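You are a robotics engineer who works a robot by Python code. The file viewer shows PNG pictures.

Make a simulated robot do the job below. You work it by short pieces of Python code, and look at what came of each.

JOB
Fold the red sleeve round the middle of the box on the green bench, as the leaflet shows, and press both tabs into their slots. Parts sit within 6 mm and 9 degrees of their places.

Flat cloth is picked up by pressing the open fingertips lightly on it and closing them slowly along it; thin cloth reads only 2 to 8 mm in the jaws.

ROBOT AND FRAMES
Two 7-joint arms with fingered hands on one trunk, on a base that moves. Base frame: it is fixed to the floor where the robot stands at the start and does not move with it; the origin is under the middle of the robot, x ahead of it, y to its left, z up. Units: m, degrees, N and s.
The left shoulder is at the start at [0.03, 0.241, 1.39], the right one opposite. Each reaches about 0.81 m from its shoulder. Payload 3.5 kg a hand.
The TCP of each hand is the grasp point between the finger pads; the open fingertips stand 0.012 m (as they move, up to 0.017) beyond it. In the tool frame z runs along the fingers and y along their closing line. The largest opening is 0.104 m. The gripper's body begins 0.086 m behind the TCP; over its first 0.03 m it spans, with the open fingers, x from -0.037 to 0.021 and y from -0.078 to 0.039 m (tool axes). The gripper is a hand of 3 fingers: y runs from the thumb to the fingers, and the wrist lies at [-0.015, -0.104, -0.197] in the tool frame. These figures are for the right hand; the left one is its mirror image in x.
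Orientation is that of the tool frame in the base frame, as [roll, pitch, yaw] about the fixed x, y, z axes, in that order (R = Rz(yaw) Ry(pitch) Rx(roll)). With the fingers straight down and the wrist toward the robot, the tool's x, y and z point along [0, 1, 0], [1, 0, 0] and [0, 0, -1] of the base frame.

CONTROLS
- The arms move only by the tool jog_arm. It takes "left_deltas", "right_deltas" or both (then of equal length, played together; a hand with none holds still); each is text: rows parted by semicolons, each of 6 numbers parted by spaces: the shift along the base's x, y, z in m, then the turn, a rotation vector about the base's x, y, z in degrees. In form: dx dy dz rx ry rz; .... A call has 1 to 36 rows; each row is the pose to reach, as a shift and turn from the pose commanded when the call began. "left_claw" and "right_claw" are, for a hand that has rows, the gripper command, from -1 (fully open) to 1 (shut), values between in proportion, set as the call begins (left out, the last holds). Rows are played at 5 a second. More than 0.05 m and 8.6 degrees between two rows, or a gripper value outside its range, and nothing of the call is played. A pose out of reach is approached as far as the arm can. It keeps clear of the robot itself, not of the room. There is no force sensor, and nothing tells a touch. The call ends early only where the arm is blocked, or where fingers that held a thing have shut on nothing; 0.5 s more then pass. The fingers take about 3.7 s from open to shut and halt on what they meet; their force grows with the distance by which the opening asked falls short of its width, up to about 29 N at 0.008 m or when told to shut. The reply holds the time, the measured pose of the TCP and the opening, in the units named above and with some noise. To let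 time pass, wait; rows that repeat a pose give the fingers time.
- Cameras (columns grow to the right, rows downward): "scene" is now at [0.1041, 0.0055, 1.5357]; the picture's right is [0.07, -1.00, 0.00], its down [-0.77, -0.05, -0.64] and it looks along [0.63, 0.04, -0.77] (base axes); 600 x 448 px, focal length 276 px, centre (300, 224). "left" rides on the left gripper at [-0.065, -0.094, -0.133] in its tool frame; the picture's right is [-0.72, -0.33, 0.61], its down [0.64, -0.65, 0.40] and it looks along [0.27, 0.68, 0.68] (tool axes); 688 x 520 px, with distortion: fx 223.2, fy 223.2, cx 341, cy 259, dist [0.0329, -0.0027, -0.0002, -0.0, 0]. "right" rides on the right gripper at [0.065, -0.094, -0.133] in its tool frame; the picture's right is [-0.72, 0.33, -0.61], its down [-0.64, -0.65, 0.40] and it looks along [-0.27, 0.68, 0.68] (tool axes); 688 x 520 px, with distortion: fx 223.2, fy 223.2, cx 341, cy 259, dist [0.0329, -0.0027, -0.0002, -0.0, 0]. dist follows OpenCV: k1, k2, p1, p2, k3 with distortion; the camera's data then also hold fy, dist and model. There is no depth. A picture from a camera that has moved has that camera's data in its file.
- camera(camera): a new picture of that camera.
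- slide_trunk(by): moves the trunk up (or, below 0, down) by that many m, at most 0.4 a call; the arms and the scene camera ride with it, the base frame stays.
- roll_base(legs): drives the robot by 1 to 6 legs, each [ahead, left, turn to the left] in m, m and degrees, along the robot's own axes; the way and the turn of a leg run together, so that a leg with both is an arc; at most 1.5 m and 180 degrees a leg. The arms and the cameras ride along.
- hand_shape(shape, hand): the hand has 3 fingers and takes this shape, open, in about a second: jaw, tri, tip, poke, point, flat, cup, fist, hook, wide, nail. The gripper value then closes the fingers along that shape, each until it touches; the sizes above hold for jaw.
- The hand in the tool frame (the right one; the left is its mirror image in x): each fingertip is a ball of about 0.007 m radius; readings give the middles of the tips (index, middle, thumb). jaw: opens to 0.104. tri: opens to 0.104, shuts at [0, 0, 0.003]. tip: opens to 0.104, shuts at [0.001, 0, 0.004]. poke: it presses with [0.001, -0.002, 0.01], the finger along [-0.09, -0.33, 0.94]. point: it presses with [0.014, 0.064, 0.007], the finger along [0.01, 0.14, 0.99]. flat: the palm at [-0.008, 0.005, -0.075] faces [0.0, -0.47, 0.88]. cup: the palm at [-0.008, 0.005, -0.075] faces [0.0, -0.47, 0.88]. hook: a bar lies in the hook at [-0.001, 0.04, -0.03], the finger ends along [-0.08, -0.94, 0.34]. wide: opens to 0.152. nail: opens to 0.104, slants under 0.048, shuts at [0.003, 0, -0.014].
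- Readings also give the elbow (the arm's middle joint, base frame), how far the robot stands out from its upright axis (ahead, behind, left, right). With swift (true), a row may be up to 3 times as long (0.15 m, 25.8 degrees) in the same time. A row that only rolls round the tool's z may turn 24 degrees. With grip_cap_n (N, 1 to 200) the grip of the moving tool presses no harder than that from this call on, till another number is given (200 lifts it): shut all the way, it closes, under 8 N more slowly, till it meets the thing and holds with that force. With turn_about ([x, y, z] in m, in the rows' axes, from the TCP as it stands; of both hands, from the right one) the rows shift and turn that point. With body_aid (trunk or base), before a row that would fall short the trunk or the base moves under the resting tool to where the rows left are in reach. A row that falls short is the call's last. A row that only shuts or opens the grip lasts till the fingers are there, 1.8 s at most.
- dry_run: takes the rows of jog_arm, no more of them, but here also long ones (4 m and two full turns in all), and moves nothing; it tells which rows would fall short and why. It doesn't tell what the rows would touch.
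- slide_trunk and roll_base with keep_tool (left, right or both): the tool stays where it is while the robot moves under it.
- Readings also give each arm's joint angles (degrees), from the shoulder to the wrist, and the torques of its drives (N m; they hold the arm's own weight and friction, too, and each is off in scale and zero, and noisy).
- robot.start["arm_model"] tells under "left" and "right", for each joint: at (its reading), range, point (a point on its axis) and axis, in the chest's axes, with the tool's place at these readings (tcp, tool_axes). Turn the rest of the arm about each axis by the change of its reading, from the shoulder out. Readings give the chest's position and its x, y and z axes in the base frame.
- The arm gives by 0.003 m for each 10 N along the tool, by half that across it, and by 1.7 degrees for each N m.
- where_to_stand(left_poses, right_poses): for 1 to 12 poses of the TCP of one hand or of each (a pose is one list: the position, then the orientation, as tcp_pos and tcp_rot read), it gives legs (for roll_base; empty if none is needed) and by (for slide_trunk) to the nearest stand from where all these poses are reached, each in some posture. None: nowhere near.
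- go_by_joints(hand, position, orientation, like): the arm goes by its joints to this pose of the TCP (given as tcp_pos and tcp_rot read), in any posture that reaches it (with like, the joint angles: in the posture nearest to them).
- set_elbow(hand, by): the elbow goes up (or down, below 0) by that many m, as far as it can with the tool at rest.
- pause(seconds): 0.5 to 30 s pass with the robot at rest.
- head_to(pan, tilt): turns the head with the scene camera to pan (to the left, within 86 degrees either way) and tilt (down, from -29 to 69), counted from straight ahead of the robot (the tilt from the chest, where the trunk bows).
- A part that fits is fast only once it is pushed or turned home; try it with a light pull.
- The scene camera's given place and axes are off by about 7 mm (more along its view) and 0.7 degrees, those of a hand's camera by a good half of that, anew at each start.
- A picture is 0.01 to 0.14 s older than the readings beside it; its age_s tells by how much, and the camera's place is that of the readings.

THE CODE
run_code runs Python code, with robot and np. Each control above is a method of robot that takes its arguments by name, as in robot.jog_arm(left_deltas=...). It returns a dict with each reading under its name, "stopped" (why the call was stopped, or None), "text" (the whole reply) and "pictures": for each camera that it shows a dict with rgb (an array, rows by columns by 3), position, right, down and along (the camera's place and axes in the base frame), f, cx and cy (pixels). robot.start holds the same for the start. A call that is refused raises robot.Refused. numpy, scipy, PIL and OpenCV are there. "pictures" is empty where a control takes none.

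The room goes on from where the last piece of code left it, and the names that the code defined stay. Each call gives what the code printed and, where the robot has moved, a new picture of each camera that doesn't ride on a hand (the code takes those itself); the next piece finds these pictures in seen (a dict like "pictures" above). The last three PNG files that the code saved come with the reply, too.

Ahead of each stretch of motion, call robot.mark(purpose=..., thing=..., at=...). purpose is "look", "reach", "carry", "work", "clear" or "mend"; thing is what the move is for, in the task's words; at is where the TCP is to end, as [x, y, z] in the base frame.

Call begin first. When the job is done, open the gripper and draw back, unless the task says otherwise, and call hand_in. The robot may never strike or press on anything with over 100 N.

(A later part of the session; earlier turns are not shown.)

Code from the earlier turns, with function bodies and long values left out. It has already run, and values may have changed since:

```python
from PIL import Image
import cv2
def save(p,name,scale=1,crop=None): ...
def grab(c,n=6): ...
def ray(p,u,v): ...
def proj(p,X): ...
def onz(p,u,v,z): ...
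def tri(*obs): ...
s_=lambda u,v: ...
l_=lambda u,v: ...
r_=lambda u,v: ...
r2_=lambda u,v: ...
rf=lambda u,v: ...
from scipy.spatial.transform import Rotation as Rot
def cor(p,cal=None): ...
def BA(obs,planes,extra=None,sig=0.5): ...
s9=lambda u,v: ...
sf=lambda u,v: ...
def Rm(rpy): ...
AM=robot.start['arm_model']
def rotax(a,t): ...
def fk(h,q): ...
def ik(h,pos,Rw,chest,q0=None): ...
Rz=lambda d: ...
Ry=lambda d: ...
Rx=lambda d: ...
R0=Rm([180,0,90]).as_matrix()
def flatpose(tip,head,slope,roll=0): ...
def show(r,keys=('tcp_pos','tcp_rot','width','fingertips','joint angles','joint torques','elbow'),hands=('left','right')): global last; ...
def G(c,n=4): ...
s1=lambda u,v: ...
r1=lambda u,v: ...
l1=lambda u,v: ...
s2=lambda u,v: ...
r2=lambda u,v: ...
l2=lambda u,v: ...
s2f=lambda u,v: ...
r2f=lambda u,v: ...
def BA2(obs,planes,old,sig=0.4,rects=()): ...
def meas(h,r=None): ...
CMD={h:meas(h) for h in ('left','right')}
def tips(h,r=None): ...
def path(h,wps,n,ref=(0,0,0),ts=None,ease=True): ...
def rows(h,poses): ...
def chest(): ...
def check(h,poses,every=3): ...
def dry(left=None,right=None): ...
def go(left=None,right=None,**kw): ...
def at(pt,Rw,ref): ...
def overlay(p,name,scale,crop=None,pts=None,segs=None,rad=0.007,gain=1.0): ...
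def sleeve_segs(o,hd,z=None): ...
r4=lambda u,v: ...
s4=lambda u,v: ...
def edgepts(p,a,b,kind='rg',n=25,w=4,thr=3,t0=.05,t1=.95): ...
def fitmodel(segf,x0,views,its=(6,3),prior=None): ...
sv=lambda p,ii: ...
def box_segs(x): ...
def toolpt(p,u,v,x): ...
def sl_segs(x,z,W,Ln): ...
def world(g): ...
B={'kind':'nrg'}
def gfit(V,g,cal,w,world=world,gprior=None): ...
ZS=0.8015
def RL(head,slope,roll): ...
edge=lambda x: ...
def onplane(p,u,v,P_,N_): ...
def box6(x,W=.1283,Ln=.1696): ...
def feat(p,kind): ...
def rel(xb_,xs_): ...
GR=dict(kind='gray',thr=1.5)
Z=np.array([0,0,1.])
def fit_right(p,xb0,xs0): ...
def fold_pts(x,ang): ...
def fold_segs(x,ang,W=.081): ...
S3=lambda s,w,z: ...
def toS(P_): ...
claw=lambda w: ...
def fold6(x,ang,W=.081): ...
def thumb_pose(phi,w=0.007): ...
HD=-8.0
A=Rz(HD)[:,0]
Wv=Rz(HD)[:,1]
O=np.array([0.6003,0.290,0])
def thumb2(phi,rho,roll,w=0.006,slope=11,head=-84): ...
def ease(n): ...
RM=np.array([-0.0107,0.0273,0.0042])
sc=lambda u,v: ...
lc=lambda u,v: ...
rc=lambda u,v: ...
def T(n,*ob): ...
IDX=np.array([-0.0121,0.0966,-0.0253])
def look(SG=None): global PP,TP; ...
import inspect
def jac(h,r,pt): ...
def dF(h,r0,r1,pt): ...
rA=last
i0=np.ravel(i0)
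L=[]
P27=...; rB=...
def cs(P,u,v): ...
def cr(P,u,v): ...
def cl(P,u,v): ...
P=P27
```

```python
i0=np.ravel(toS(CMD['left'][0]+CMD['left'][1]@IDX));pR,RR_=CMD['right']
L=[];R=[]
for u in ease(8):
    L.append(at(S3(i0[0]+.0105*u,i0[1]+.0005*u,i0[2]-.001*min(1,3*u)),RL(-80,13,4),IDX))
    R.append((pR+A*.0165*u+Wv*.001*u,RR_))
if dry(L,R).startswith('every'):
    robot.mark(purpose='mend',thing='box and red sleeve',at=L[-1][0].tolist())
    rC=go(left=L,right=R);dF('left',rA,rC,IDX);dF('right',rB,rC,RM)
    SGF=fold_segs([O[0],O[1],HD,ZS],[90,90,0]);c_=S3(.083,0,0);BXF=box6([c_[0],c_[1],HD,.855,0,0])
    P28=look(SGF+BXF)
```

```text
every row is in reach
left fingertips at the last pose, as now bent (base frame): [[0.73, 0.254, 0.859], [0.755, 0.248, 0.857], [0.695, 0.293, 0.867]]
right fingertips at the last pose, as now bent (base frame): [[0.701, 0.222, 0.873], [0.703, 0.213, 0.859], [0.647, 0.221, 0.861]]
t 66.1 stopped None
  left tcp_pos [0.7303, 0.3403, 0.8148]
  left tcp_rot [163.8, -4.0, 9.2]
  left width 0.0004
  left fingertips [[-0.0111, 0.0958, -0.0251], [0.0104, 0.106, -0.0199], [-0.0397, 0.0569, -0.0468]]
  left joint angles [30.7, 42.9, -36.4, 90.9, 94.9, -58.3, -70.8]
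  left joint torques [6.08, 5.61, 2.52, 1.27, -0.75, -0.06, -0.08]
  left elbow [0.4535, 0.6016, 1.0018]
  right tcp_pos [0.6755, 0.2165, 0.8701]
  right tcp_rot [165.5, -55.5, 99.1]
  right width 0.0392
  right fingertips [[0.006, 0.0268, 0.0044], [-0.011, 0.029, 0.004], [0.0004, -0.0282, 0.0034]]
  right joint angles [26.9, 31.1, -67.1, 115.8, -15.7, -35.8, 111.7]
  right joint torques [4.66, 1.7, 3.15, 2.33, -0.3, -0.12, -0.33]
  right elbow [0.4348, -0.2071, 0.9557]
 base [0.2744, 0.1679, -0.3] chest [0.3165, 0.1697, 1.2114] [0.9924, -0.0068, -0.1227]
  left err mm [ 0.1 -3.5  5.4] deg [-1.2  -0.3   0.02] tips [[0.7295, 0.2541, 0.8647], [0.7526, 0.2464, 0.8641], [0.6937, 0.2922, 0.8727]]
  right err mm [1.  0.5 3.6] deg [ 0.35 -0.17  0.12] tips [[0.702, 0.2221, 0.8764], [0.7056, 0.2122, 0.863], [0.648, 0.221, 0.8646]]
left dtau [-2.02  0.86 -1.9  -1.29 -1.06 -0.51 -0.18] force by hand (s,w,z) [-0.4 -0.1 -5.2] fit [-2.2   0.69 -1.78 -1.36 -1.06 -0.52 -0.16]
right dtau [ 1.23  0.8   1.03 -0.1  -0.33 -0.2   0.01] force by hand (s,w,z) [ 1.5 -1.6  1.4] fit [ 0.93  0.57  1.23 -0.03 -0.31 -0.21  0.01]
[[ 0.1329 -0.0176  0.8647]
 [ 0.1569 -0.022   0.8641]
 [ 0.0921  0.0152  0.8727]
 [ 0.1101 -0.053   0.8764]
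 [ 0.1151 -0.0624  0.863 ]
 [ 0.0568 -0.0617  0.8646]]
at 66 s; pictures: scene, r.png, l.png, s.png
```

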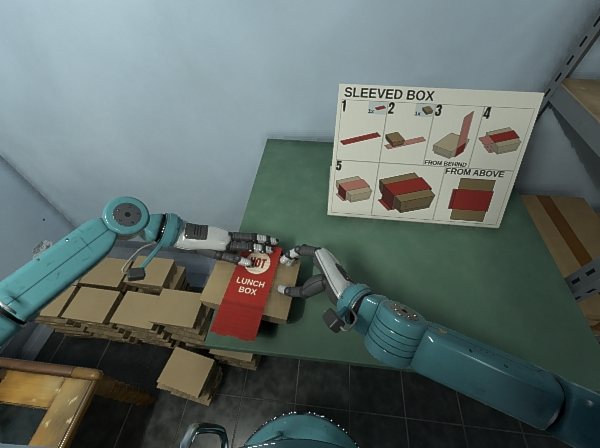

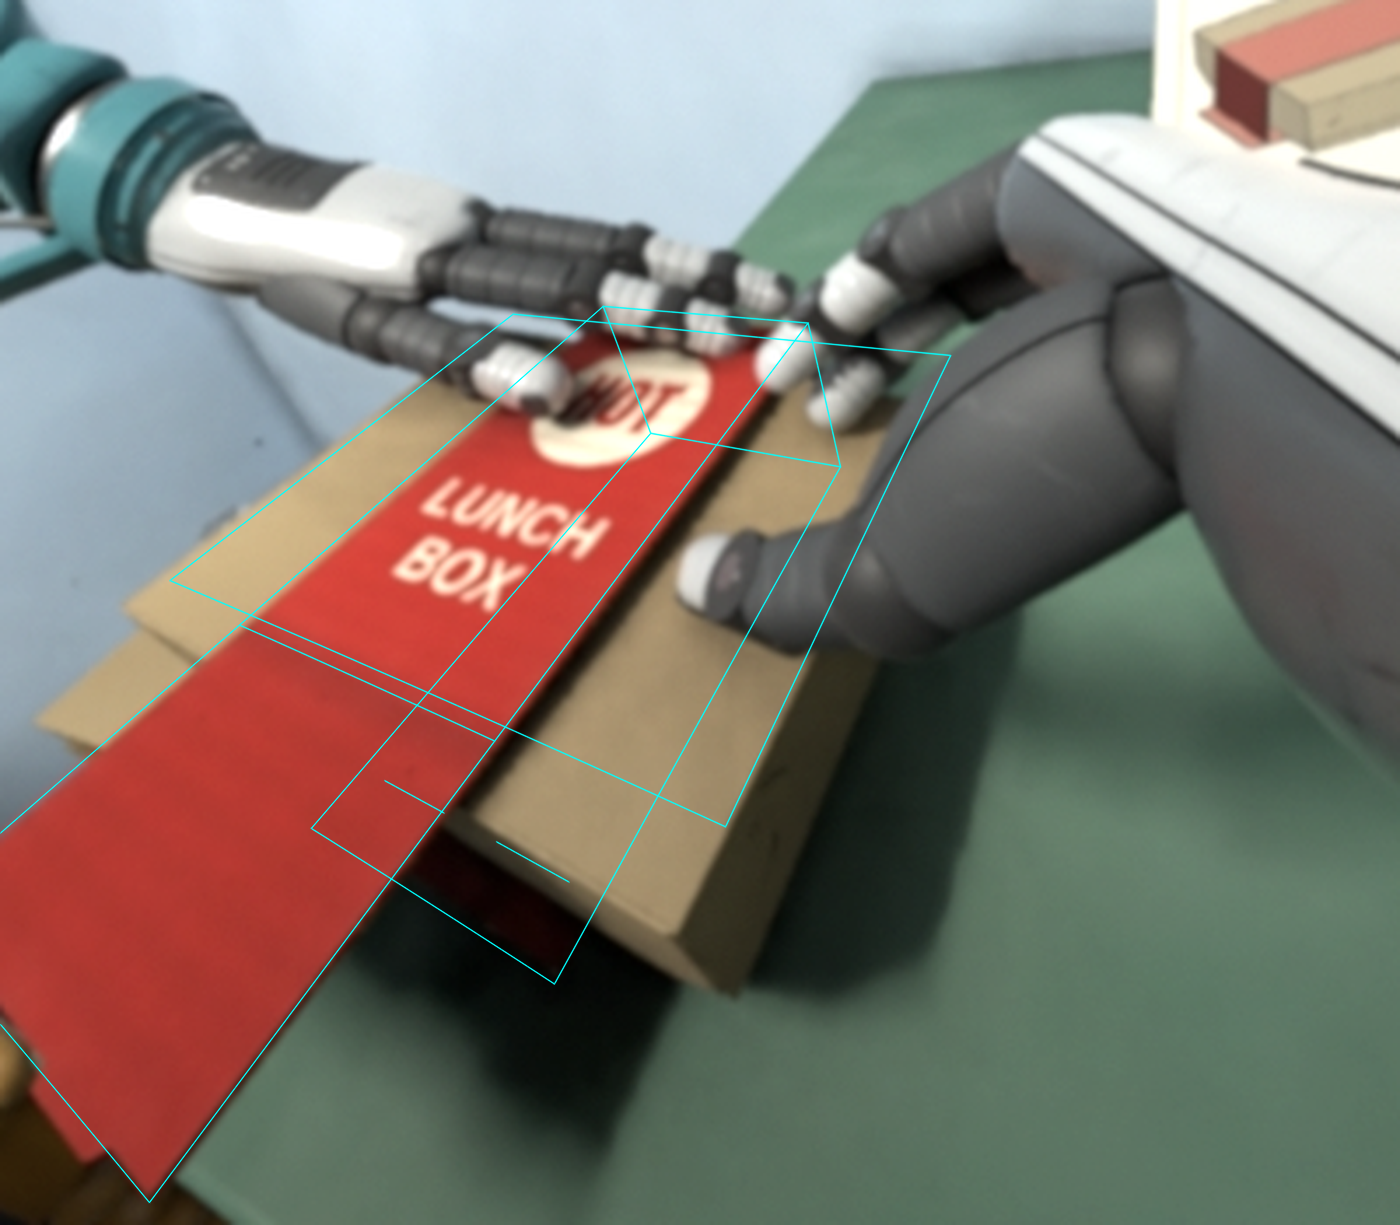

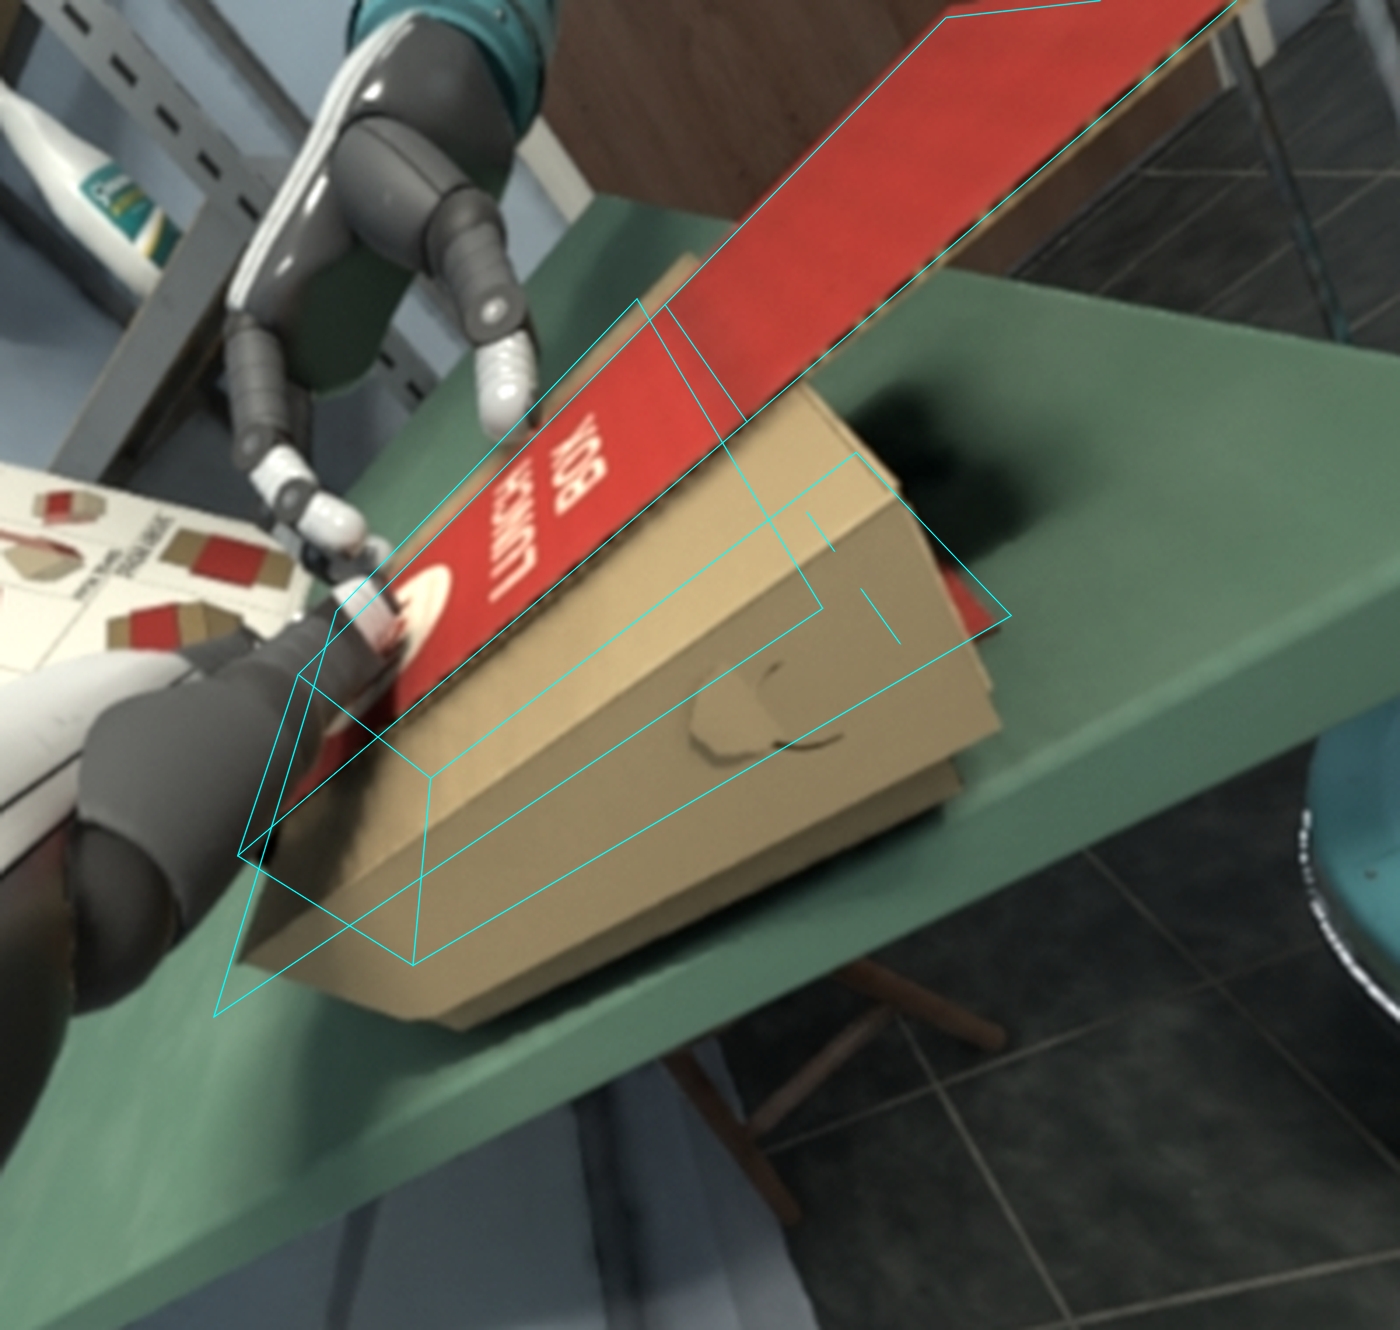

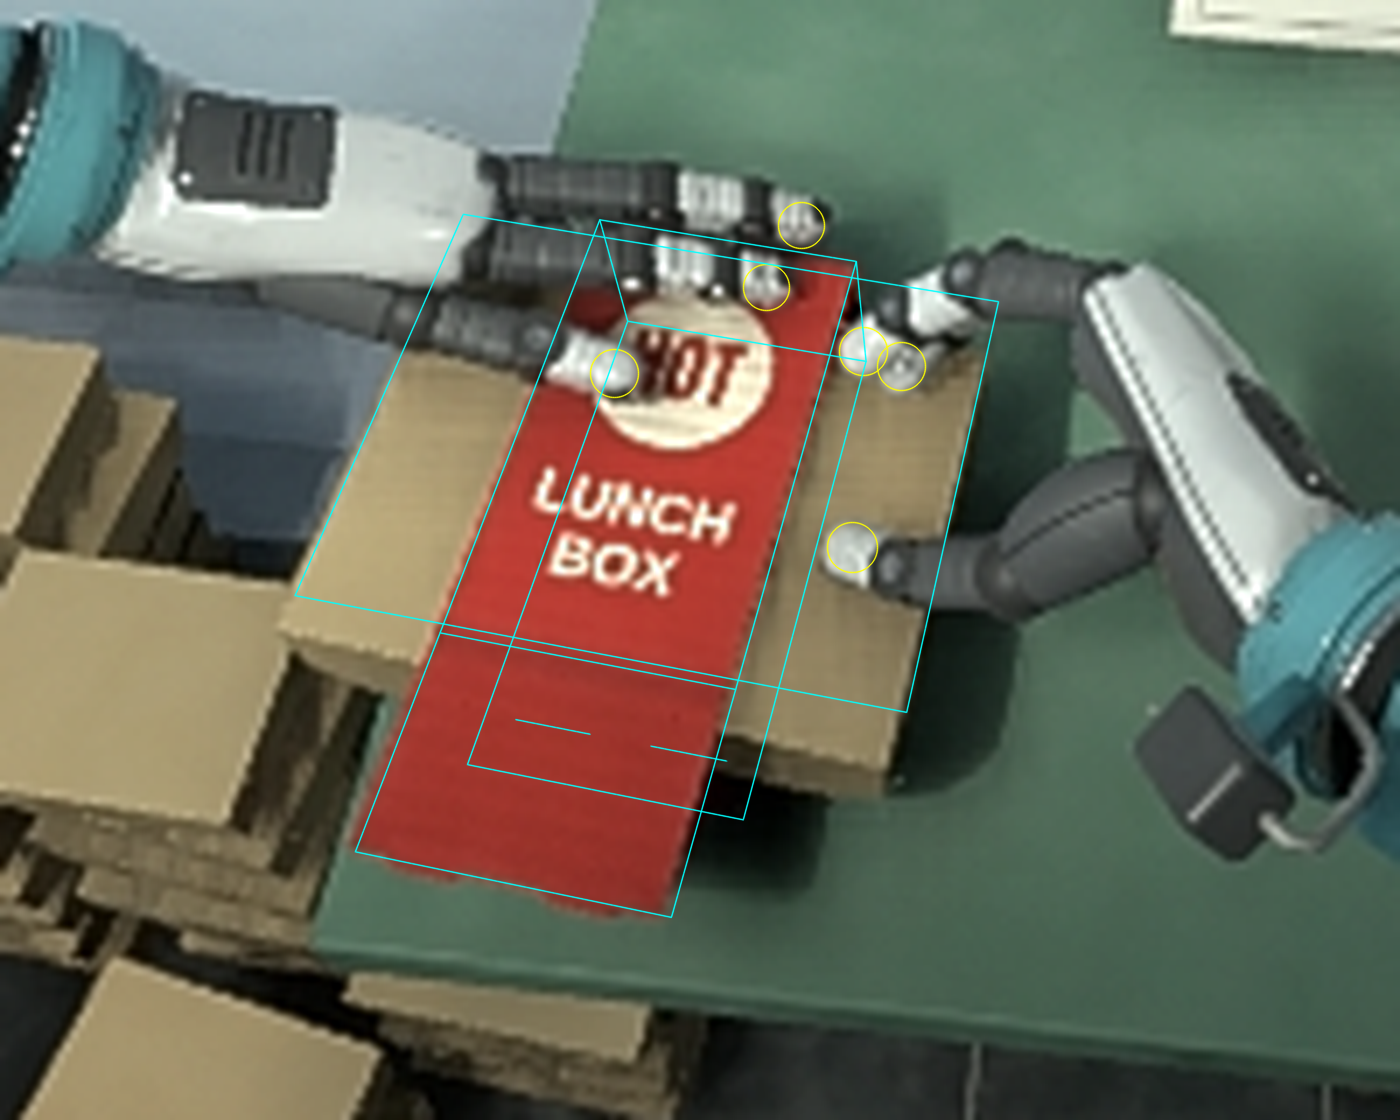

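```python
RT2=np.array([.0006,-.0307,.0035]);RI2=np.array([.006,.0303,.0044]);RM2=np.array([-.0107,.0308,.0042]);CAMR=np.array([.065,-.094,-.133]);WR=np.array([-.015,-.104,-.197])
RF=Rz(HD+68)@Ry(-50)@R0
Ra=CMD['right'][1];rv=Rot.from_matrix(RF@Ra.T).as_rotvec();print(np.degrees(np.linalg.norm(rv)))
mid=lambda u:Rot.from_rotvec(rv*u).as_matrix()@Ra
R=path('right',[at(S3(.053,-.062,.876),mid(.08),RT2),at(S3(.015,-.05,.887),mid(.6),RT2),at(S3(-.0215,-.026,.873),RF,RT2)],17,ref=RT2,ts=[0,.17,.6,1])
check('right',R)
for p,Rw in R[::2]:print([np.ravel(toS(p+Rw@k)).round(3).tolist() for k in (RT2,RM2,RI2)],(p+Rw@CAMR).round(3),(p+Rw@WR).round(3))
def fold_thumb(phi,zc,r=.036,sc=.0145,w=-.026,off=.008):
    f=np.radians(phi);return at(S3(sc-r*np.cos(f)-off*np.sin(f),w,zc-r*np.sin(f)+off*np.cos(f)),RF,RT2)
F_=[fold_thumb(a,.86) for a in np.linspace(0,90,10)]+[fold_thumb(90,.85)]
dry(None,R+F_);print(AM['right']['range'])
for p,Rw in F_[::2]:print([np.ravel(toS(p+Rw@k)).round(3).tolist() for k in (RT2,RM2,RI2)],(p+Rw@CAMR).round(3),(p+Rw@WR).round(3))
print(ik('right',*F_[-1],chest(),[24,31,-67,118,-18,-10,20]))
```

```text
69.47798440553302
right max step 0.0121 7.1
   0 [ 27.  31. -67. 116. -16. -36. 111.] 0.0 elbow [ 0.437 -0.206  0.958] wrist [0.549 0.05  0.952]
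   3 [ 29.  32. -68. 118. -17. -37. 108.] 0.0 elbow [ 0.444 -0.21   0.963] wrist [0.548 0.05  0.963]
   6 [ 30.  33. -72. 120. -26. -34. 101.] 0.0 elbow [ 0.447 -0.212  0.965] wrist [0.534 0.054 0.966]
   9 [ 31.  33. -77. 122. -36. -31.  92.] 0.0 elbow [ 0.45  -0.211  0.966] wrist [0.514 0.062 0.964]
   12 [ 32.  31. -81. 122. -44. -29.  85.] 0.0 elbow [ 0.453 -0.204  0.964] wrist [0.501 0.072 0.957]
   15 [ 33.  29. -85. 120. -50. -27.  80.] 0.0 elbow [ 0.456 -0.195  0.961] wrist [0.491 0.083 0.948]
   16 [ 33.  29. -85. 119. -51. -27.  79.] 0.0 elbow [ 0.457 -0.192  0.96 ] wrist [0.488 0.085 0.946]
[[0.053, -0.062, 0.864], [0.116, -0.062, 0.864], [0.112, -0.053, 0.878]] [0.559 0.148 0.984] [0.549 0.051 0.952]
[[0.053, -0.062, 0.874], [0.116, -0.061, 0.876], [0.111, -0.051, 0.889]] [0.555 0.149 0.99 ] [0.549 0.05  0.96 ]
[[0.05, -0.061, 0.879], [0.112, -0.057, 0.888], [0.106, -0.047, 0.9]] [0.545 0.15  0.99 ] [0.546 0.051 0.964]
[[0.038, -0.058, 0.884], [0.096, -0.047, 0.903], [0.088, -0.038, 0.914]] [0.521 0.155 0.982] [0.535 0.054 0.966]
[[0.021, -0.052, 0.887], [0.073, -0.035, 0.917], [0.061, -0.026, 0.925]] [0.495 0.159 0.969] [0.52  0.059 0.965]
[[0.008, -0.046, 0.886], [0.052, -0.023, 0.924], [0.038, -0.015, 0.929]] [0.476 0.162 0.954] [0.51  0.065 0.962]
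[[-0.004, -0.039, 0.883], [0.032, -0.011, 0.925], [0.018, -0.004, 0.928]] [0.463 0.166 0.938] [0.501 0.072 0.957]
[[-0.014, -0.032, 0.878], [0.016, -0.001, 0.923], [0.0, 0.006, 0.924]] [0.453 0.17  0.923] [0.494 0.08  0.951]
[[-0.022, -0.026, 0.873], [0.004, 0.007, 0.92], [-0.012, 0.013, 0.919]] [0.447 0.174 0.912] [0.489 0.086 0.946]
every row is in reach
right fingertips at the last pose, as now bent (base frame): [[0.617, 0.3, 0.858], [0.633, 0.292, 0.86], [0.605, 0.265, 0.817]]
[[-66.0, 170.0], [-23.0, 147.0], [-147.0, 147.0], [2.0, 144.0], [-164.0, 164.0], [-115.0, 115.0], [-172.0, 172.0]]
[[-0.022, -0.026, 0.868], [0.004, 0.007, 0.915], [-0.012, 0.013, 0.914]] [0.447 0.174 0.907] [0.489 0.086 0.941]
[[-0.022, -0.026, 0.855], [0.003, 0.007, 0.902], [-0.012, 0.013, 0.901]] [0.446 0.174 0.894] [0.488 0.086 0.928]
[[-0.018, -0.026, 0.843], [0.007, 0.007, 0.89], [-0.008, 0.013, 0.889]] [0.45  0.173 0.882] [0.492 0.085 0.916]
[[-0.01, -0.026, 0.833], [0.015, 0.007, 0.88], [-0.0, 0.013, 0.879]] [0.458 0.172 0.872] [0.5   0.084 0.906]
[[0.0, -0.026, 0.826], [0.026, 0.007, 0.873], [0.01, 0.013, 0.872]] [0.469 0.171 0.865] [0.51  0.083 0.899]
[[0.006, -0.026, 0.814], [0.032, 0.007, 0.861], [0.016, 0.013, 0.86]] [0.475 0.17  0.853] [0.516 0.082 0.887]
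(array([ 12.1851,  21.2744, -60.3956, 104.7539, -11.8601,  -1.769 ,  26.748 ]), np.float64(0.0014630801528157157), array([[ 0.3352, -0.0039,  1.2089],
       [ 0.3347, -0.0709,  1.2089],
       [ 0.3421, -0.1038,  1.125 ],
       [ 0.3742, -0.1574,  0.9213],
       [ 0.4238, -0.0838,  0.8913],
       [ 0.5161,  0.0813,  0.8866],
       [ 0.5436,  0.1288,  0.8837]]))
at 66 s; pictures: scene
```

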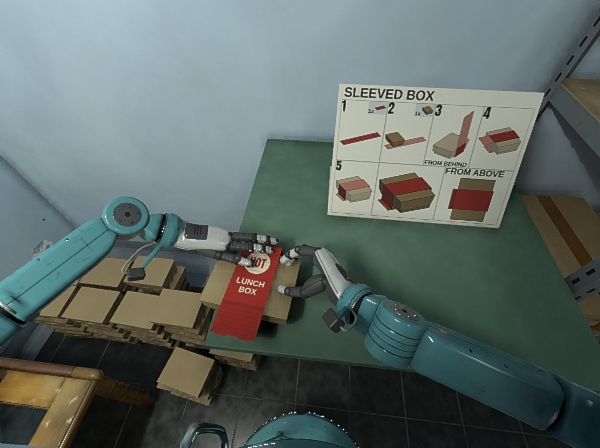

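```python
pp_=[np.array([x,y,z]) for x in (.40,.446) for y in (.12,.2) for z in (.84,.93)]
overlay(P28['scene'],'s.png',4,(130,270,450,448),pp_,None,gain=1.8)
overlay(P28['left'],'l.png',2,None,pp_,None,gain=1.4)
print(cor(P28['scene'])['position'])
```

```text
[0.42   0.1721 1.3482]
at 66 s; pictures: s.png, l.png
```

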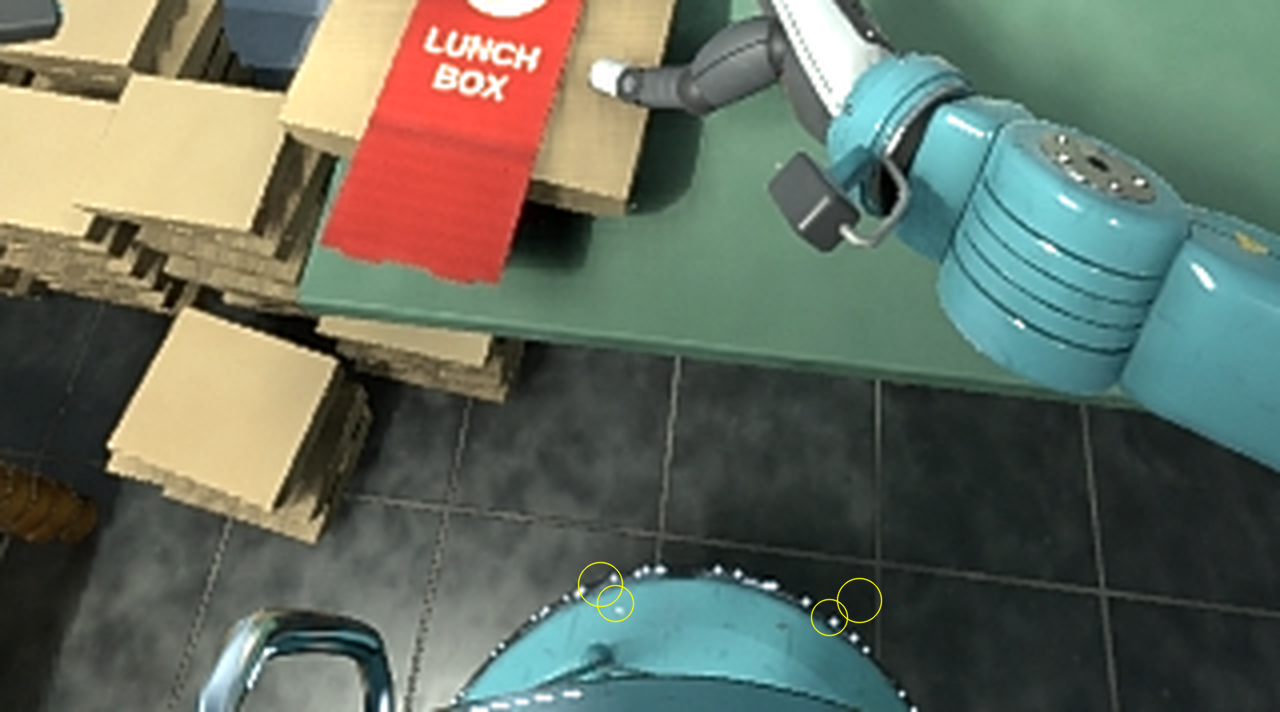

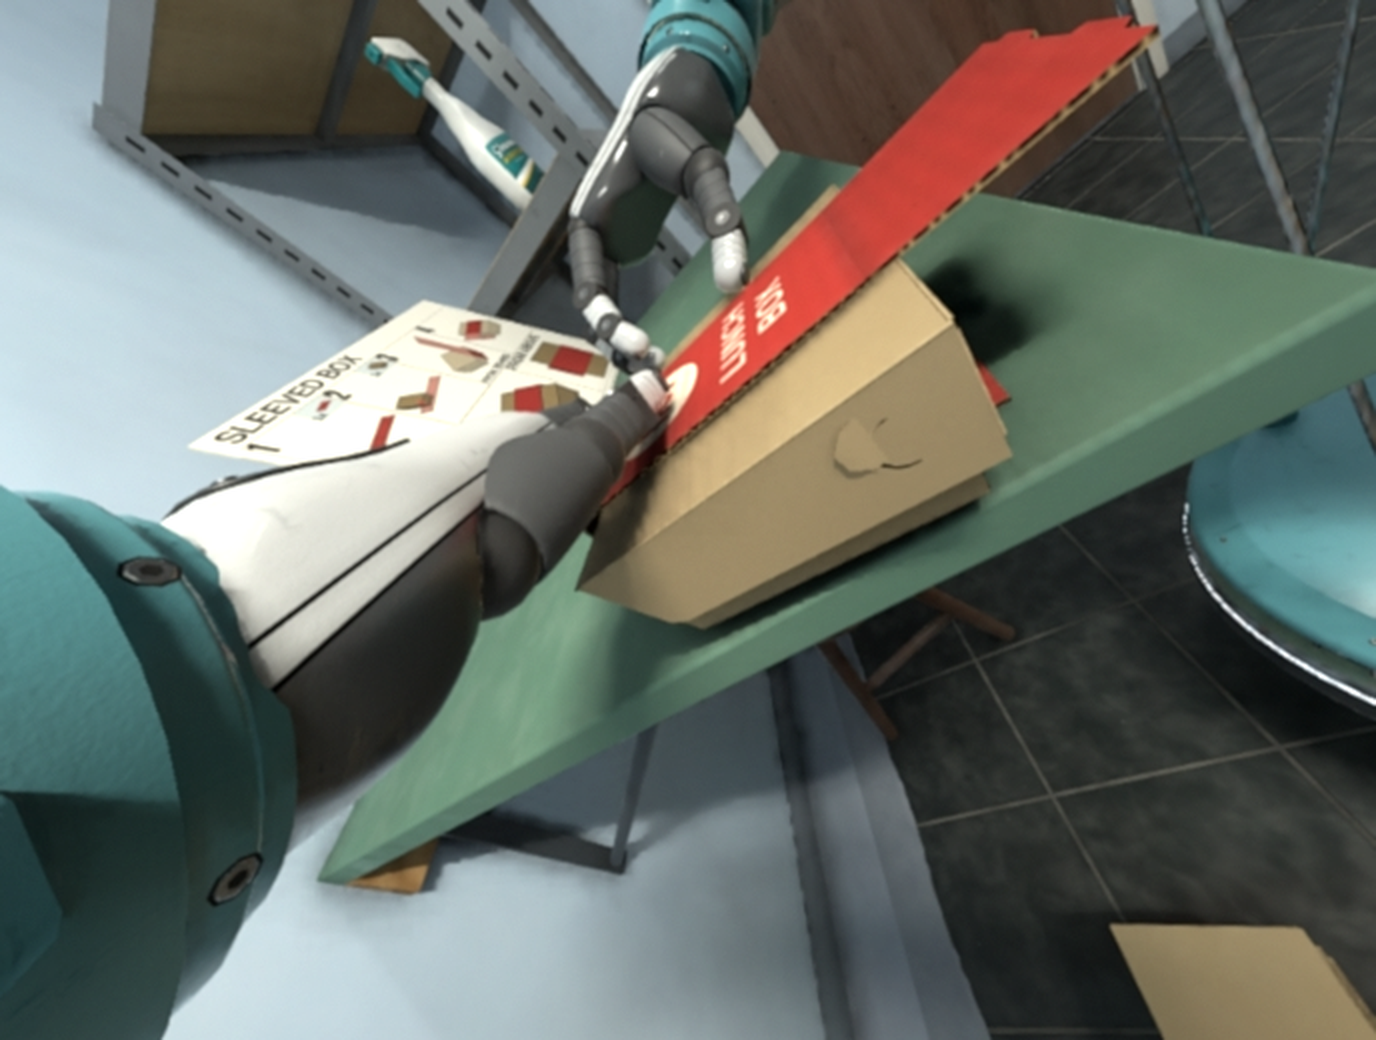

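```python
i0=np.ravel(toS(CMD['left'][0]+CMD['left'][1]@IDX));print(i0)
L=[at(S3(i0[0],i0[1],i0[2]+.005*np.clip((k-3)/8,0,1)),RL(-80,13,4),IDX) for k in range(len(R))]
if dry(L,R).startswith('every'):
    robot.mark(purpose='reach',thing='red sleeve',at=R[-1][0].tolist())
    rD=go(left=L,right=R,right_claw=claw(.047));dF('left',rA,rD,IDX)
    P29=look(SGF+BXF)
```

```text
[ 0.1319 -0.0161  0.8579]
every row is in reach
left fingertips at the last pose, as now bent (base frame): [[0.731, 0.255, 0.863], [0.755, 0.248, 0.862], [0.695, 0.293, 0.872]]
right fingertips at the last pose, as now bent (base frame): [[0.59, 0.303, 0.917], [0.605, 0.296, 0.919], [0.577, 0.269, 0.876]]
t 70.1 stopped None
  left tcp_pos [0.7325, 0.3406, 0.8166]
  left tcp_rot [164.4, -3.7, 9.2]
  left width 0.0959
  left fingertips [[-0.011, 0.0958, -0.0241], [0.0104, 0.106, -0.0199], [-0.0397, 0.0569, -0.0468]]
  left joint angles [31.2, 43.1, -36.7, 91.6, 94.0, -58.5, -69.4]
  left joint torques [7.82, 5.35, 3.38, 2.41, -0.07, 0.05, 0.05]
  left elbow [0.4577, 0.6017, 1.0035]
  right tcp_pos [0.583, 0.283, 0.8997]
  right tcp_rot [130.0, 0.1, 150.2]
  right width 0.0477
  right fingertips [[0.005, 0.03, 0.0033], [-0.0115, 0.0308, 0.0034], [0.0, -0.032, 0.003]]
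  right joint angles [34.0, 28.7, -86.5, 119.7, -50.5, -27.7, 79.2]
  right joint torques [4.44, -0.74, 3.47, 3.74, -0.18, 0.18, -0.13]
  right elbow [0.4606, -0.1929, 0.96]
 base [0.2744, 0.1679, -0.3] chest [0.3169, 0.1689, 1.2112] [0.9923, -0.0068, -0.1235]
  left err mm [ 2.3 -3.2  2.2] deg [-0.65  0.09  0.06] tips [[0.7323, 0.2537, 0.8648], [0.7552, 0.2463, 0.8648], [0.6963, 0.292, 0.8743]]
  right err mm [-1.4  1.3  0.9] deg [-0.05 -0.09  0.2 ] tips [[0.5895, 0.3044, 0.9206], [0.6041, 0.2967, 0.9211], [0.574, 0.2671, 0.8733]]
left dtau [-0.28  0.6  -1.04 -0.15 -0.38 -0.4  -0.05] force by hand (s,w,z) [-1.   0.2 -1.7] fit [-1.    0.36 -0.8  -0.4  -0.35 -0.38 -0.1 ]
[[ 0.1357 -0.0176  0.8648]
 [ 0.1595 -0.0218  0.8648]
 [ 0.0948  0.0153  0.8743]
 [-0.0127  0.0128  0.9206]
 [ 0.0028  0.0072  0.9211]
 [-0.0229 -0.0263  0.8733]]
at 70 s; pictures: scene, r.png, l.png, s.png
```

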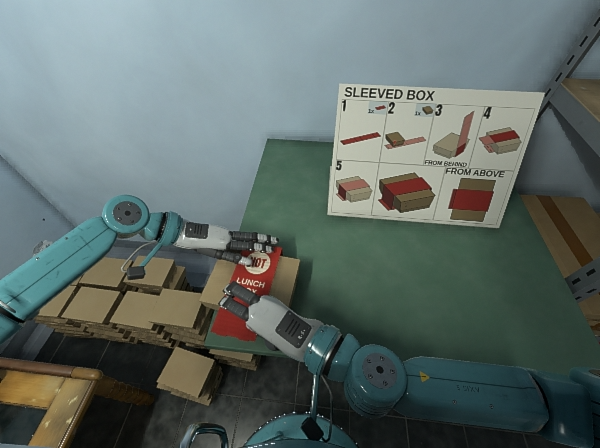

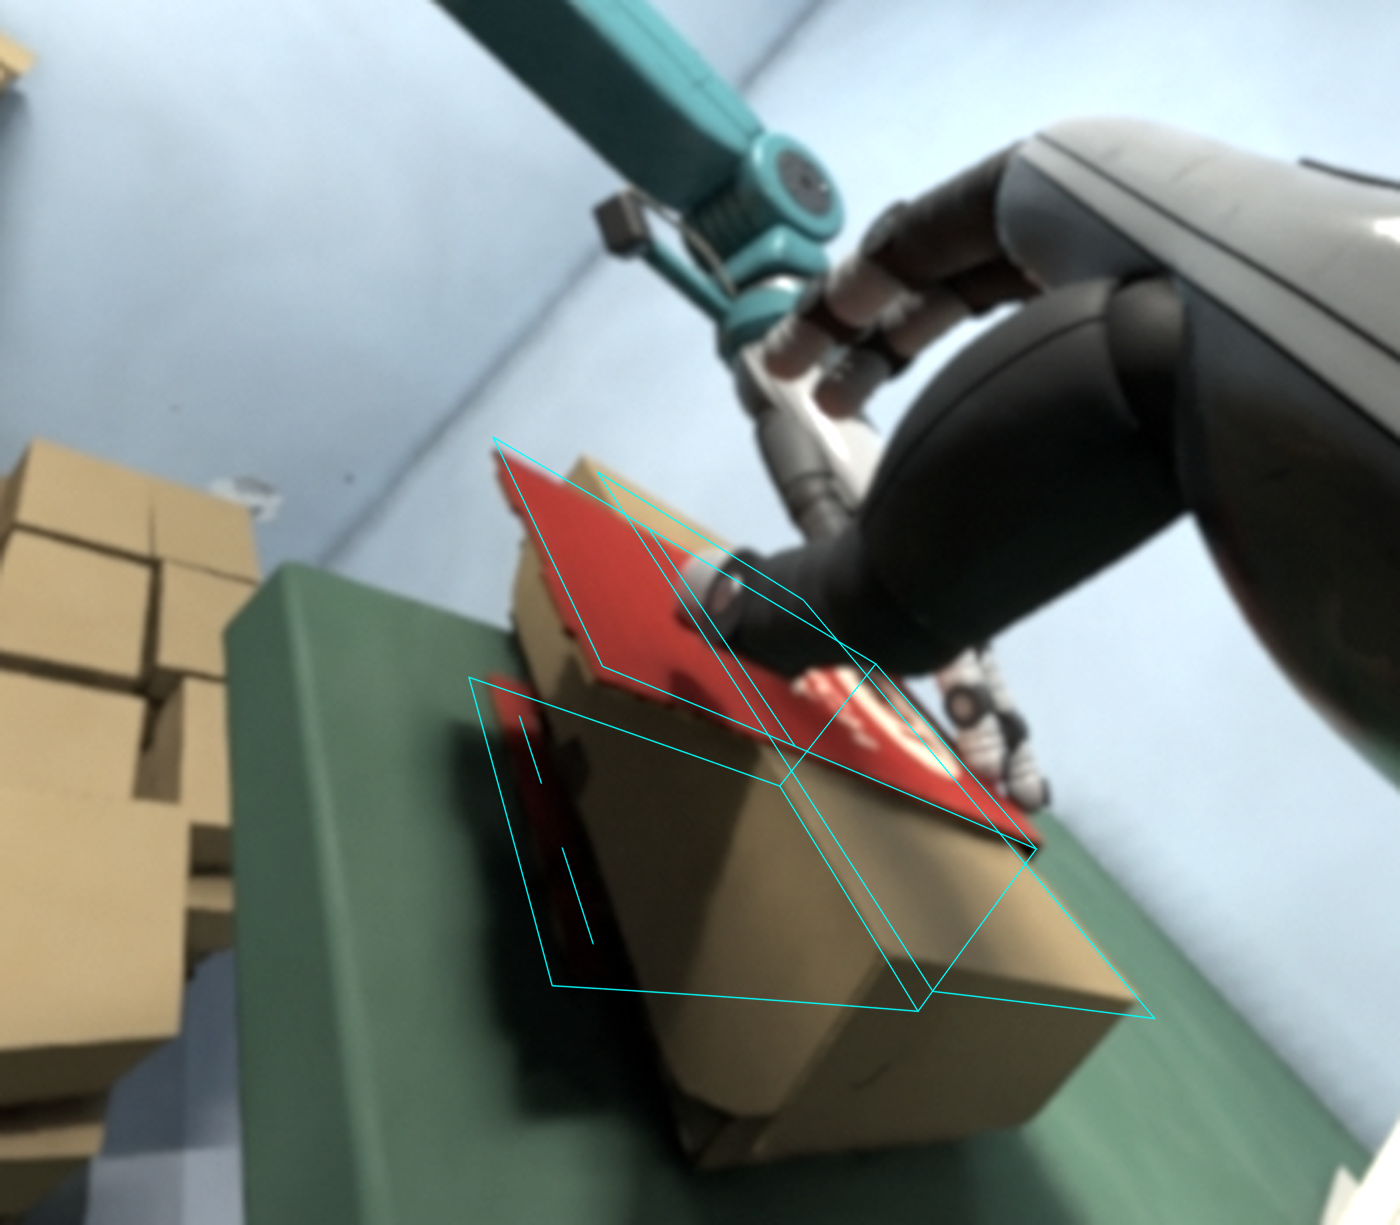

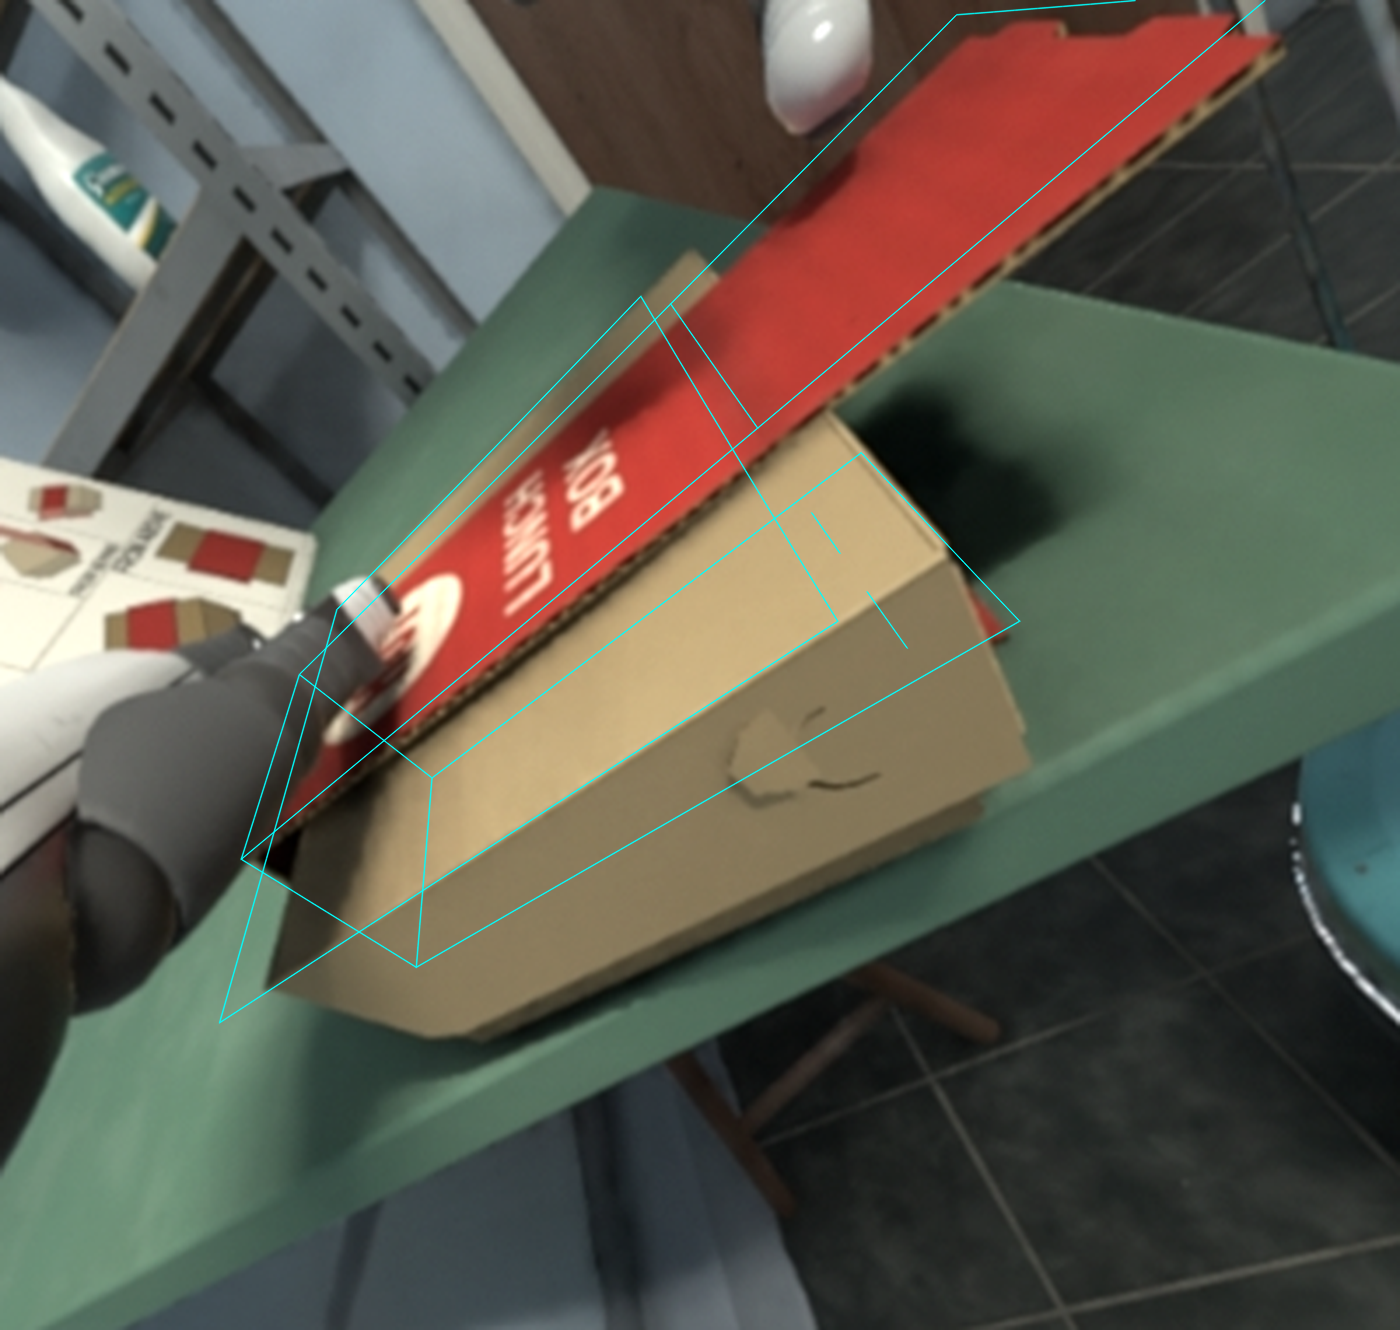

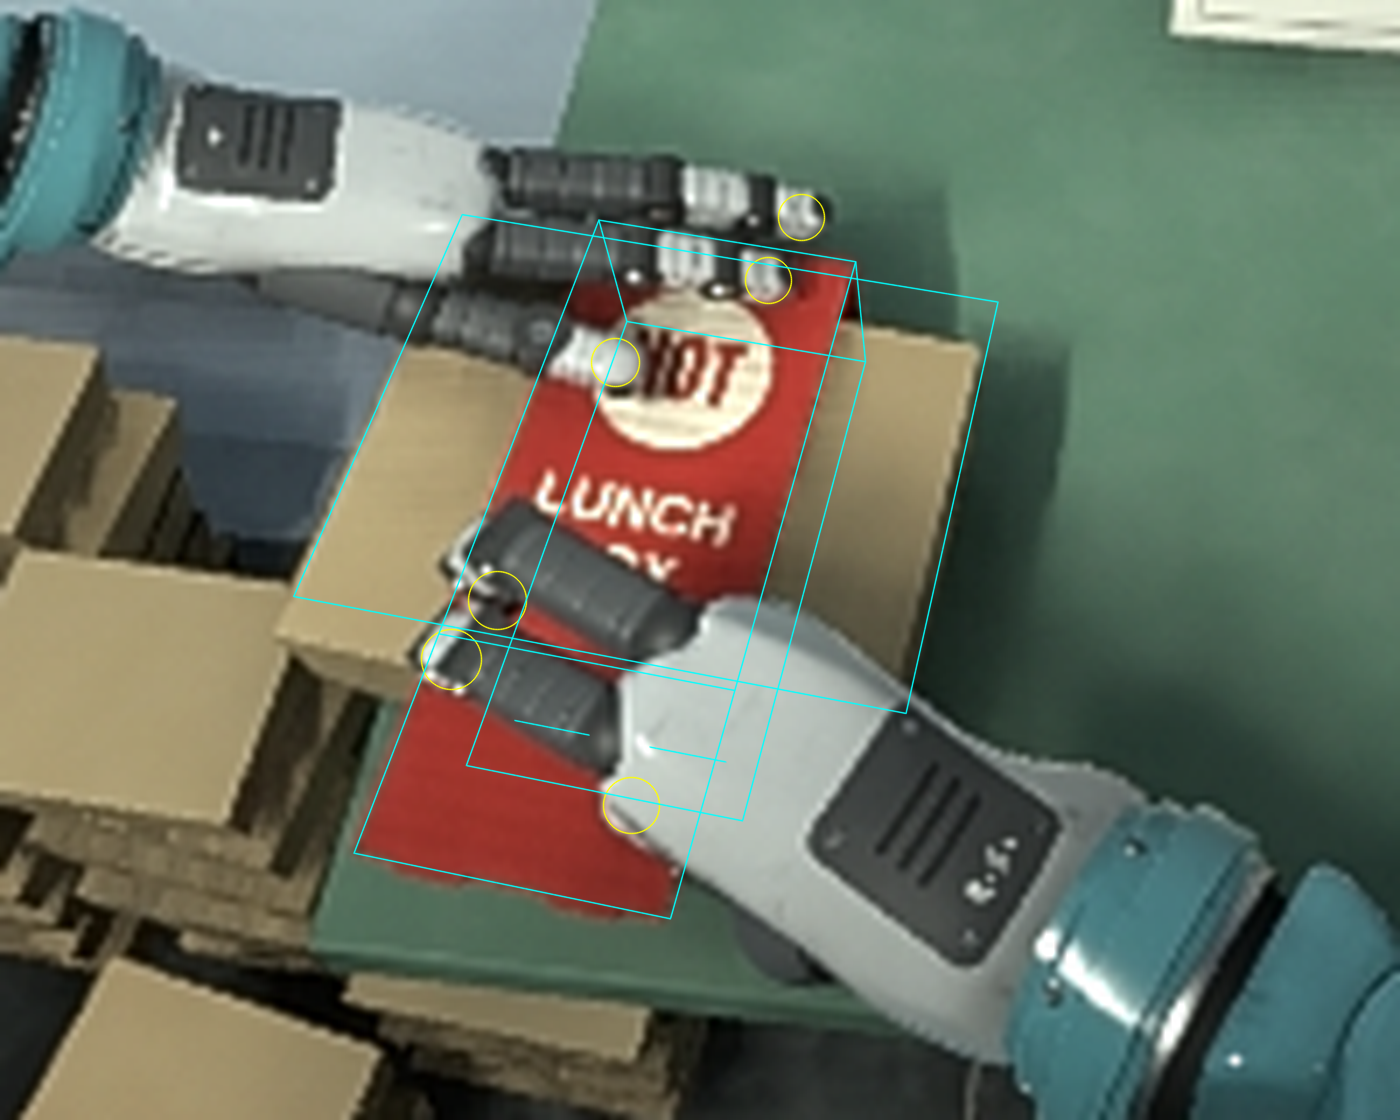

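```python
def rect(p,name,ctr,span,size=1100,segs=None,pts=None,gam=.6,up=Z,asp=.8,gain=1.):
    """upright virtual pinhole view looking at ctr, span = width in m at ctr"""
    q=cor(p);al=ctr-q['position'];D=np.linalg.norm(al);al/=D;rt=np.cross(al,up);rt/=np.linalg.norm(rt);dn=np.cross(al,rt)
    W=size;H=int(size*asp);f=D/span*W
    u,v=np.meshgrid(np.arange(W)+.5-W/2,np.arange(H)+.5-H/2)
    Y=q['position']+al+u.reshape(-1,1)/f*rt+v.reshape(-1,1)/f*dn
    U=proj(q,Y).reshape(H,W,2).astype(np.float32)-.5
    im=cv2.remap(p['rgb'],U[...,0],U[...,1],cv2.INTER_CUBIC);im=(np.clip(im/255.*gain,0,1)**gam*255).astype(np.uint8)
    pr=lambda Y:np.c_[((Y-q['position'])@rt)/((Y-q['position'])@al)*f+W/2,((Y-q['position'])@dn)/((Y-q['position'])@al)*f+H/2]
    for a,b in segs or []:
        cv2.polylines(im,[np.round(pr(np.array([a,b]))*16).astype(np.int32)],False,(0,255,255),1,cv2.LINE_AA,4)
    for Y in (pts if pts is not None else []):
        c=pr(Y[None])[0];cv2.circle(im,(int(c[0]),int(c[1])),int(.007/((Y-q['position'])@al)*f),(255,255,0),1,cv2.LINE_AA)
    Image.fromarray(im).save(name)
    def back(u,v):
        c=proj(q,(q['position']+al+(u-W/2)/f*rt+(v-H/2)/f*dn)[None])[0];return (q,c[0],c[1])
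    return back
pr=G('right',8);pl=G('left',4)
vr=rect(pr,'r.png',S3(.01,-.005,.83),.17,1400,gam=.5)
vl=rect(pl,'l.png',S3(.04,.04,.84),.24,1400,gam=.7,asp=.6)
```

```text
at 70 s; pictures: r.png, l.png
```

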